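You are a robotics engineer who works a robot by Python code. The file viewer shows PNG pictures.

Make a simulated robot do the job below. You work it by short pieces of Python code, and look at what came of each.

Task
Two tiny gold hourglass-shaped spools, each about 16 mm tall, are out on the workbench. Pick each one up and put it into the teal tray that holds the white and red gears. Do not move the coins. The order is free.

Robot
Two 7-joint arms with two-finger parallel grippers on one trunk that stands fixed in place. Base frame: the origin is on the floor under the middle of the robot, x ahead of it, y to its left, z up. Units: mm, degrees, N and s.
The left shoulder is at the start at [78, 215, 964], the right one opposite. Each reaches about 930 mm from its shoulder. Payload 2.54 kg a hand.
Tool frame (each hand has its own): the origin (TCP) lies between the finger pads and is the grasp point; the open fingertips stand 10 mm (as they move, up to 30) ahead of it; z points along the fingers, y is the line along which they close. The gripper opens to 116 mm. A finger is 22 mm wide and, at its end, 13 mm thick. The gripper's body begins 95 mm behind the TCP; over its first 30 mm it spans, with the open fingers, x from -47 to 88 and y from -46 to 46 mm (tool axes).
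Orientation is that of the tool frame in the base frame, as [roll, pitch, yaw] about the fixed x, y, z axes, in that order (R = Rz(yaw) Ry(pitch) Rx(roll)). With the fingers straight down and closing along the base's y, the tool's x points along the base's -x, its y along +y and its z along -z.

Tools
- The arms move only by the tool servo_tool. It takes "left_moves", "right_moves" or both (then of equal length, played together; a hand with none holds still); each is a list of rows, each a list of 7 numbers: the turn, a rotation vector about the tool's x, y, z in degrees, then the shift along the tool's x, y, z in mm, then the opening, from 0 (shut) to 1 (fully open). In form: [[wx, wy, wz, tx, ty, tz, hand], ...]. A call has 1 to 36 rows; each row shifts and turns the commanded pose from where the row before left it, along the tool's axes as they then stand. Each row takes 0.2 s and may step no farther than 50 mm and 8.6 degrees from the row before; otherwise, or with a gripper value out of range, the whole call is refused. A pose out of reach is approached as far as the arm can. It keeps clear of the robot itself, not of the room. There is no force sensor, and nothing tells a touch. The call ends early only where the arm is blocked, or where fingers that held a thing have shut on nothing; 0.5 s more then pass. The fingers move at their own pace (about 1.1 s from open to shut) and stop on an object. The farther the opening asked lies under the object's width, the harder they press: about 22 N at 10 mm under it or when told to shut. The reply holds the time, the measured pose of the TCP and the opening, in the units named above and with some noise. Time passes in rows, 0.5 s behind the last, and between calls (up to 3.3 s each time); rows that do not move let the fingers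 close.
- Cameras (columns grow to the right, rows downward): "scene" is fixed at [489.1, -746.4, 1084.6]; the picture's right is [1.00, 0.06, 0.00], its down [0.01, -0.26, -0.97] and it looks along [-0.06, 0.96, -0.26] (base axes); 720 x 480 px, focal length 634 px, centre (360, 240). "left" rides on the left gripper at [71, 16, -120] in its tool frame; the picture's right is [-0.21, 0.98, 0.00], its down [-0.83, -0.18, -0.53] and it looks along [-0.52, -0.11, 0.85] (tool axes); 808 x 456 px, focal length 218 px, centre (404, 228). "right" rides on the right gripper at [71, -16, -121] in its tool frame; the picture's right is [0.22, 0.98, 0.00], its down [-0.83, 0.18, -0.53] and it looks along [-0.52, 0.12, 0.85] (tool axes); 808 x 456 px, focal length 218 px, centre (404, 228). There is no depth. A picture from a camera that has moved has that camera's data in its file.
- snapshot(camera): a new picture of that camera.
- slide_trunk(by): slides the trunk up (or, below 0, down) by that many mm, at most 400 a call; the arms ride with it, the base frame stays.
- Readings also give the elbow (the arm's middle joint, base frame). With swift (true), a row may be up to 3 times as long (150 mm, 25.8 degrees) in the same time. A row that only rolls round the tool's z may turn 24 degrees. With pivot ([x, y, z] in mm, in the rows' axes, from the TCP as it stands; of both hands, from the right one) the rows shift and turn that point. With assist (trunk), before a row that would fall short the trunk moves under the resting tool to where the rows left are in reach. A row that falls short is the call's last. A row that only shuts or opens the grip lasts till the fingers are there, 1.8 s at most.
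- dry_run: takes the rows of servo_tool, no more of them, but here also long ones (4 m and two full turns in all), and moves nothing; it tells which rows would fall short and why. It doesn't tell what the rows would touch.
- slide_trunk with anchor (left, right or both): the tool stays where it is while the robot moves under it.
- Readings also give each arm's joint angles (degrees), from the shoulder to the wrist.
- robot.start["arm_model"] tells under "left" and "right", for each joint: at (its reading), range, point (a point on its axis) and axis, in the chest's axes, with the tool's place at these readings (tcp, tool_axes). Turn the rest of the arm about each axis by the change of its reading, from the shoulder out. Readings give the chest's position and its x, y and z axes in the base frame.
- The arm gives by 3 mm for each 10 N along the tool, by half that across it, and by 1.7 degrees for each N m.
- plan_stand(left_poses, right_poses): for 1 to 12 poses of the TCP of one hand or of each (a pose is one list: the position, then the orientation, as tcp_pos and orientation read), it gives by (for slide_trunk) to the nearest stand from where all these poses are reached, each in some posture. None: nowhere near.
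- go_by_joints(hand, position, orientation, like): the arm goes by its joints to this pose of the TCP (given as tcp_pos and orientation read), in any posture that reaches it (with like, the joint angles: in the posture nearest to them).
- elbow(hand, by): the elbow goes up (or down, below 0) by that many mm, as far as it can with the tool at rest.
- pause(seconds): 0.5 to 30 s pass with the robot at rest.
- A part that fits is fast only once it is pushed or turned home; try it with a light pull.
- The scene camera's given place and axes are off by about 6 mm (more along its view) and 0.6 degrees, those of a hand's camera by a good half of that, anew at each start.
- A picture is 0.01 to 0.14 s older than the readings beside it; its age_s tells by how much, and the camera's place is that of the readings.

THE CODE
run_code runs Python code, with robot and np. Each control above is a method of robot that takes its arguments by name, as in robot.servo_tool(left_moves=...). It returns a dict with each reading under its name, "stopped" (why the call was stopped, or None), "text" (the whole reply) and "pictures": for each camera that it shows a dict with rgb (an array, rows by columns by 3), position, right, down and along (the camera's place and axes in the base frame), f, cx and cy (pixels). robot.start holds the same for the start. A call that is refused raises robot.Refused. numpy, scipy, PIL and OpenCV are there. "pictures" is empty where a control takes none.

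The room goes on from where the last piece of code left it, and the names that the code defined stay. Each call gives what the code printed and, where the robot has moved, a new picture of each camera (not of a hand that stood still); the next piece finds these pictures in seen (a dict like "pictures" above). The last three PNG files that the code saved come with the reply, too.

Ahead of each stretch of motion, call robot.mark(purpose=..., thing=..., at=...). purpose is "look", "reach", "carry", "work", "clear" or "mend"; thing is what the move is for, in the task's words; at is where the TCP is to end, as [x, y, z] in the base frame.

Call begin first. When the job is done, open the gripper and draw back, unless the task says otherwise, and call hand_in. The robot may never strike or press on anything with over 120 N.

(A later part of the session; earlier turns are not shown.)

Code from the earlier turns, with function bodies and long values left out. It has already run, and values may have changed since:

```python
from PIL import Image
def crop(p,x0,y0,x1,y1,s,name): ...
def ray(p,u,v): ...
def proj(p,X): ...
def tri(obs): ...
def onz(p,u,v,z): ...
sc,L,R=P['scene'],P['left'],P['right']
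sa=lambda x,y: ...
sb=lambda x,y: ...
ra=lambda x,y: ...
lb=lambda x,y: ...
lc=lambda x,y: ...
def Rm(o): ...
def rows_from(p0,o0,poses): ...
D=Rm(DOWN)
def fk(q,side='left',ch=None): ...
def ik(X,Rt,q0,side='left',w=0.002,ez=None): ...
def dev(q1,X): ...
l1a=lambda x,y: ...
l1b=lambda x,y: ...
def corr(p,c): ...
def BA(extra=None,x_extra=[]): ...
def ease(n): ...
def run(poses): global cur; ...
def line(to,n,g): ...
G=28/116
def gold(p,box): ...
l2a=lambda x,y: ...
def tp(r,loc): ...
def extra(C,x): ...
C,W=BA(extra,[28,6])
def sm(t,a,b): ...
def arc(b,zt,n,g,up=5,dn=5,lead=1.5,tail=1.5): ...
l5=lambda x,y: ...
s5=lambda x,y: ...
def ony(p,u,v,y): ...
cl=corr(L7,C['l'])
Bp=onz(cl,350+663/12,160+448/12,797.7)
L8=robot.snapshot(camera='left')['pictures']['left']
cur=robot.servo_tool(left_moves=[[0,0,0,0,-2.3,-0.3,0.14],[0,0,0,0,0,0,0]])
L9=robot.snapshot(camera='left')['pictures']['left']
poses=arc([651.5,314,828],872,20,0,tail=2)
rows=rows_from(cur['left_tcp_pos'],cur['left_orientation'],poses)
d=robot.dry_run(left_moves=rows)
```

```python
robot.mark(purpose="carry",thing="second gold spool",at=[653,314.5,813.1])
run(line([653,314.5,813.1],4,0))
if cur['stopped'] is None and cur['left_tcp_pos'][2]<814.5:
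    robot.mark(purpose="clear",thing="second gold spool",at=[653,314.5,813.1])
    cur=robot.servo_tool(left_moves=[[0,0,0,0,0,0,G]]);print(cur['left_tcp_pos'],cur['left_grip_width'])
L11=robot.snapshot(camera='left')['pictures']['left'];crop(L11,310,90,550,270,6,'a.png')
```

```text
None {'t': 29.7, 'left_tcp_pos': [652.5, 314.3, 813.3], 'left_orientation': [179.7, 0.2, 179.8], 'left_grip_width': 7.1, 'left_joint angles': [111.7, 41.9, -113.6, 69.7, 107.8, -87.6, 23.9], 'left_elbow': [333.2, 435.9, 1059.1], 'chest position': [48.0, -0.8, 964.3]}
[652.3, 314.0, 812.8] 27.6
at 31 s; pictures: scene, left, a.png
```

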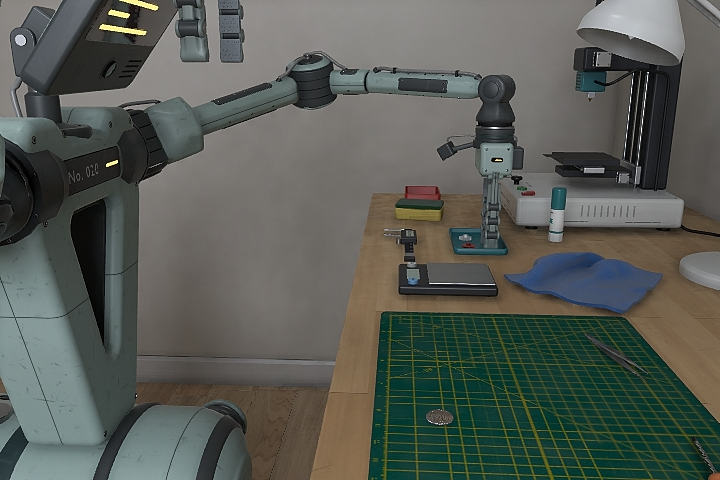

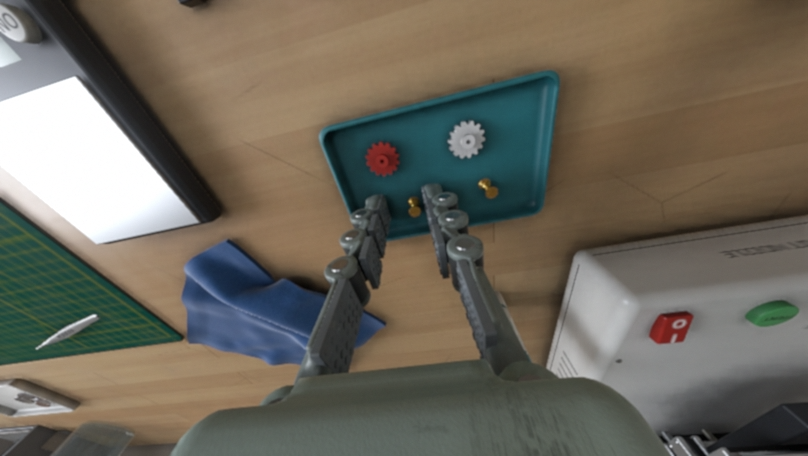

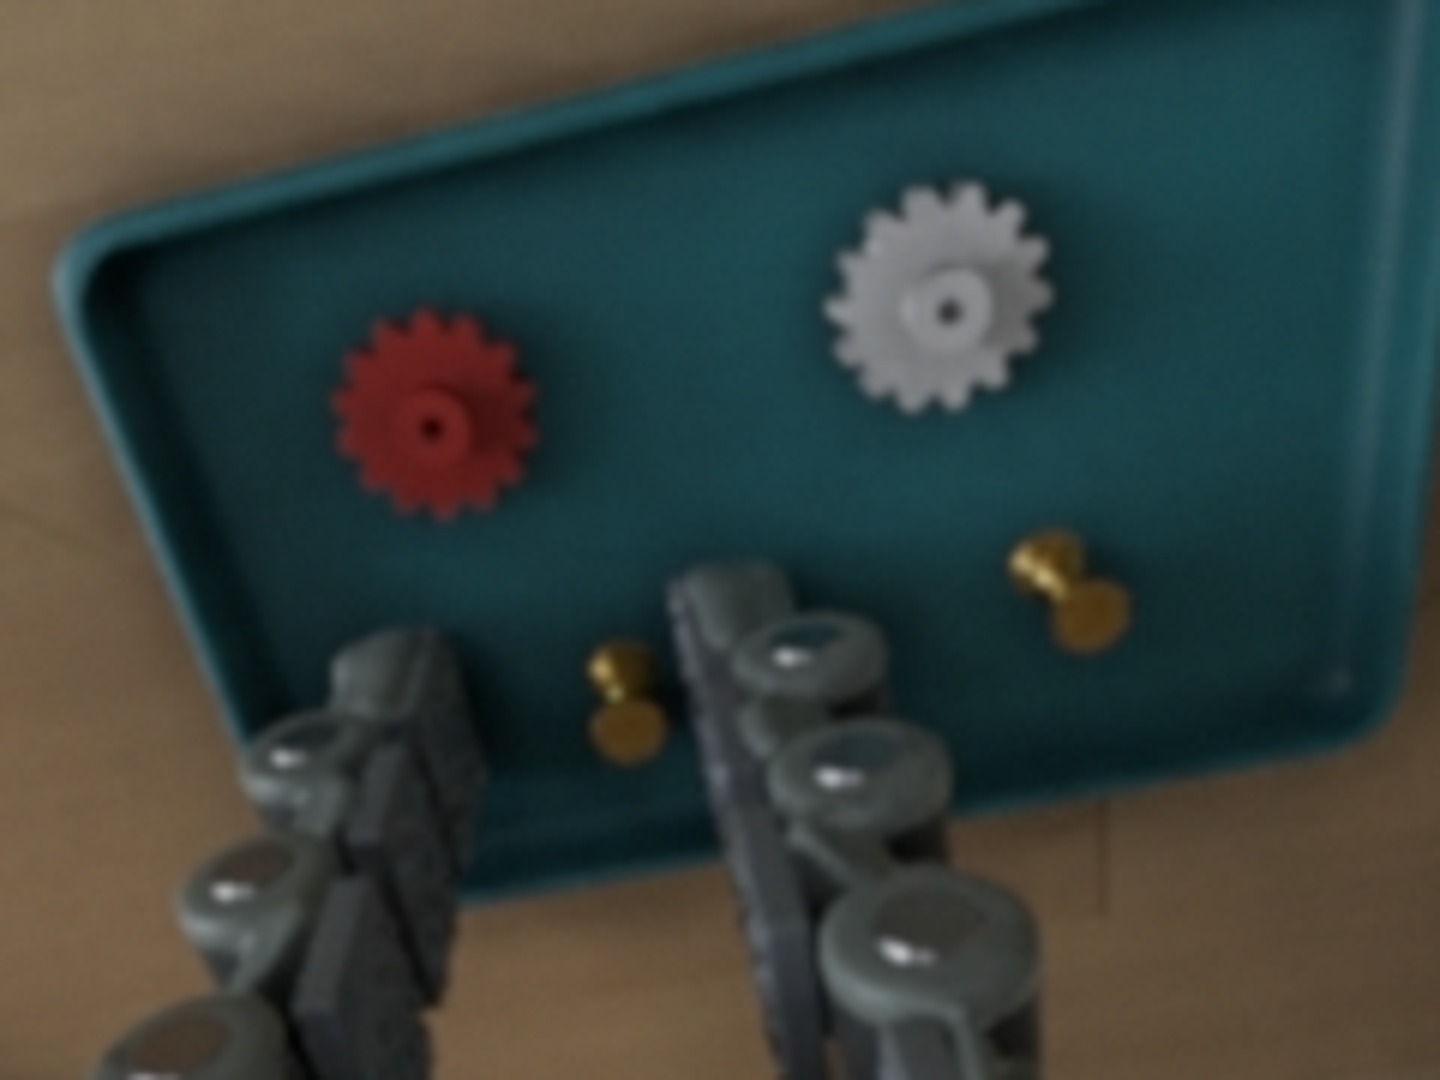

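```python
cl=corr(L11,C['l'])
print('white hub',onz(cl,310+949/6,90+312/6,790.5),'red hub',onz(cl,310+431/6,90+428/6,790.5),'spool',onz(cl,310+629/6,90+730/6,798))
a=np.array(cur['left_tcp_pos']);b=np.array([575,314,945.])
poses=[(np.array([*(a+(b-a)*sm(i,3,10))[:2],a[2]+(b[2]-a[2])*sm(i,0,9)]),D,G if i<5 else 1.0) for i in range(1,11)]
d=robot.dry_run(left_moves=rows_from(cur['left_tcp_pos'],cur['left_orientation'],poses));print(d['text'])
if d['text'].startswith('every row'):
    robot.mark(purpose="clear",thing="teal tray",at=b.tolist())
    run(poses)
    L12=robot.snapshot(camera='left')['pictures']['left'];sc12=robot.snapshot(camera='scene')['pictures']['scene']
    crop(L12,340,140,500,250,8,'a.png');crop(sc12,430,200,530,270,12,'b.png')
    df=np.abs(np.asarray(sc12['rgb']).astype(int)-np.asarray(sc['rgb']).astype(int)).sum(2)
    Image.fromarray(np.clip(df*2,0,255).astype(np.uint8)).resize((1440,960)).save('c.png')
```

```text
white hub [617.5 361.4 790.5] red hub [617.5 306.9 790.5] spool [653.8 321.1 798. ]
every row is in reach
None {'t': 32.8, 'left_tcp_pos': [575.5, 314.2, 946.0], 'left_orientation': [-180.0, 0.1, -180.0], 'left_grip_width': 116.1, 'left_joint angles': [127.0, 48.4, -111.0, 80.8, 112.3, -101.3, 30.3], 'left_elbow': [278.6, 464.7, 1107.2], 'chest position': [48.2, -0.7, 964.3]}
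at 33 s; pictures: scene, left, a.png, b.png, c.png
```

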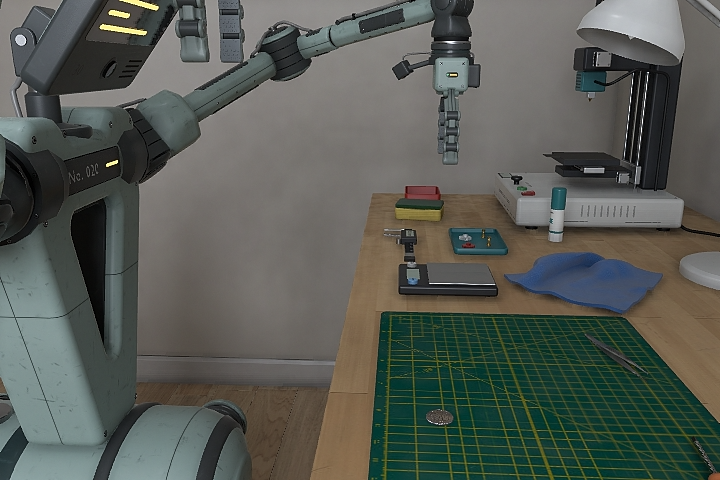

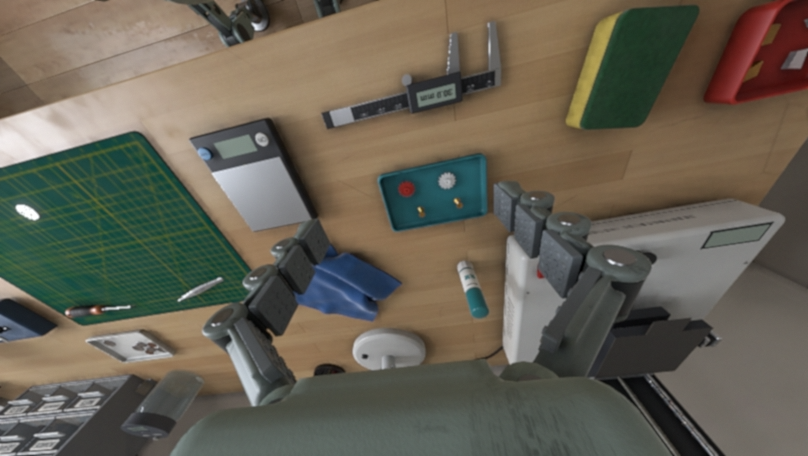

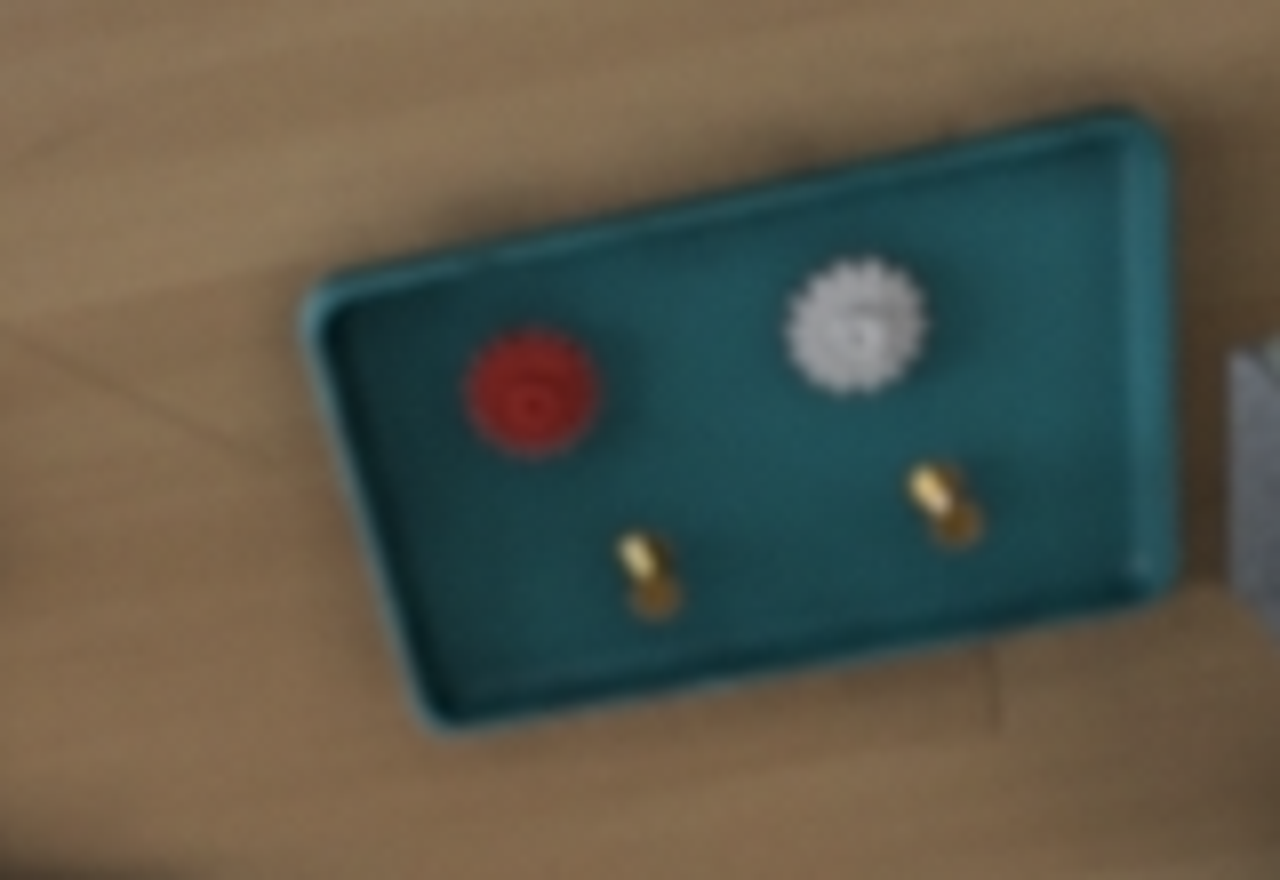

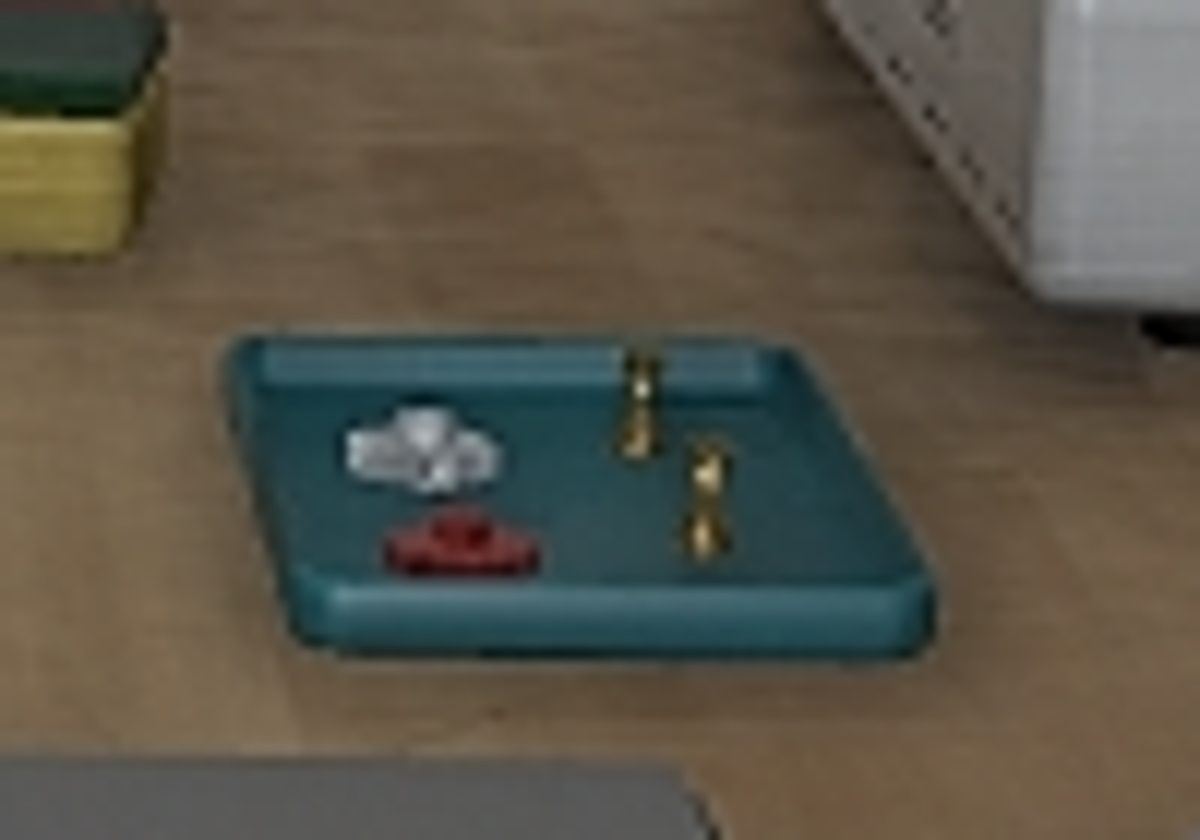

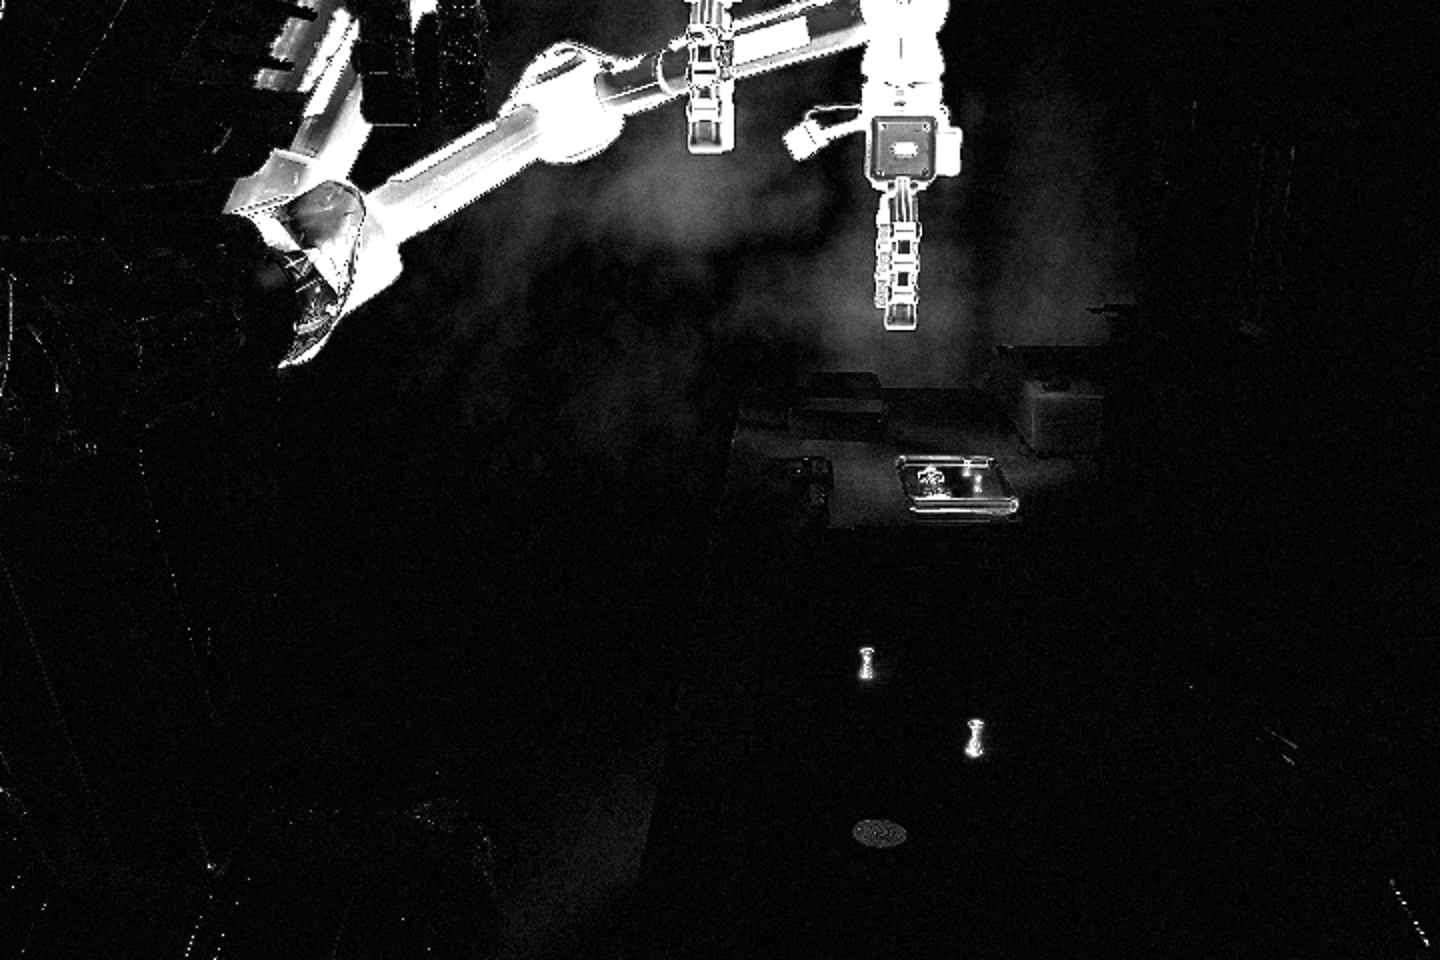

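Request:
hand_in()

```text
Handed in.
```

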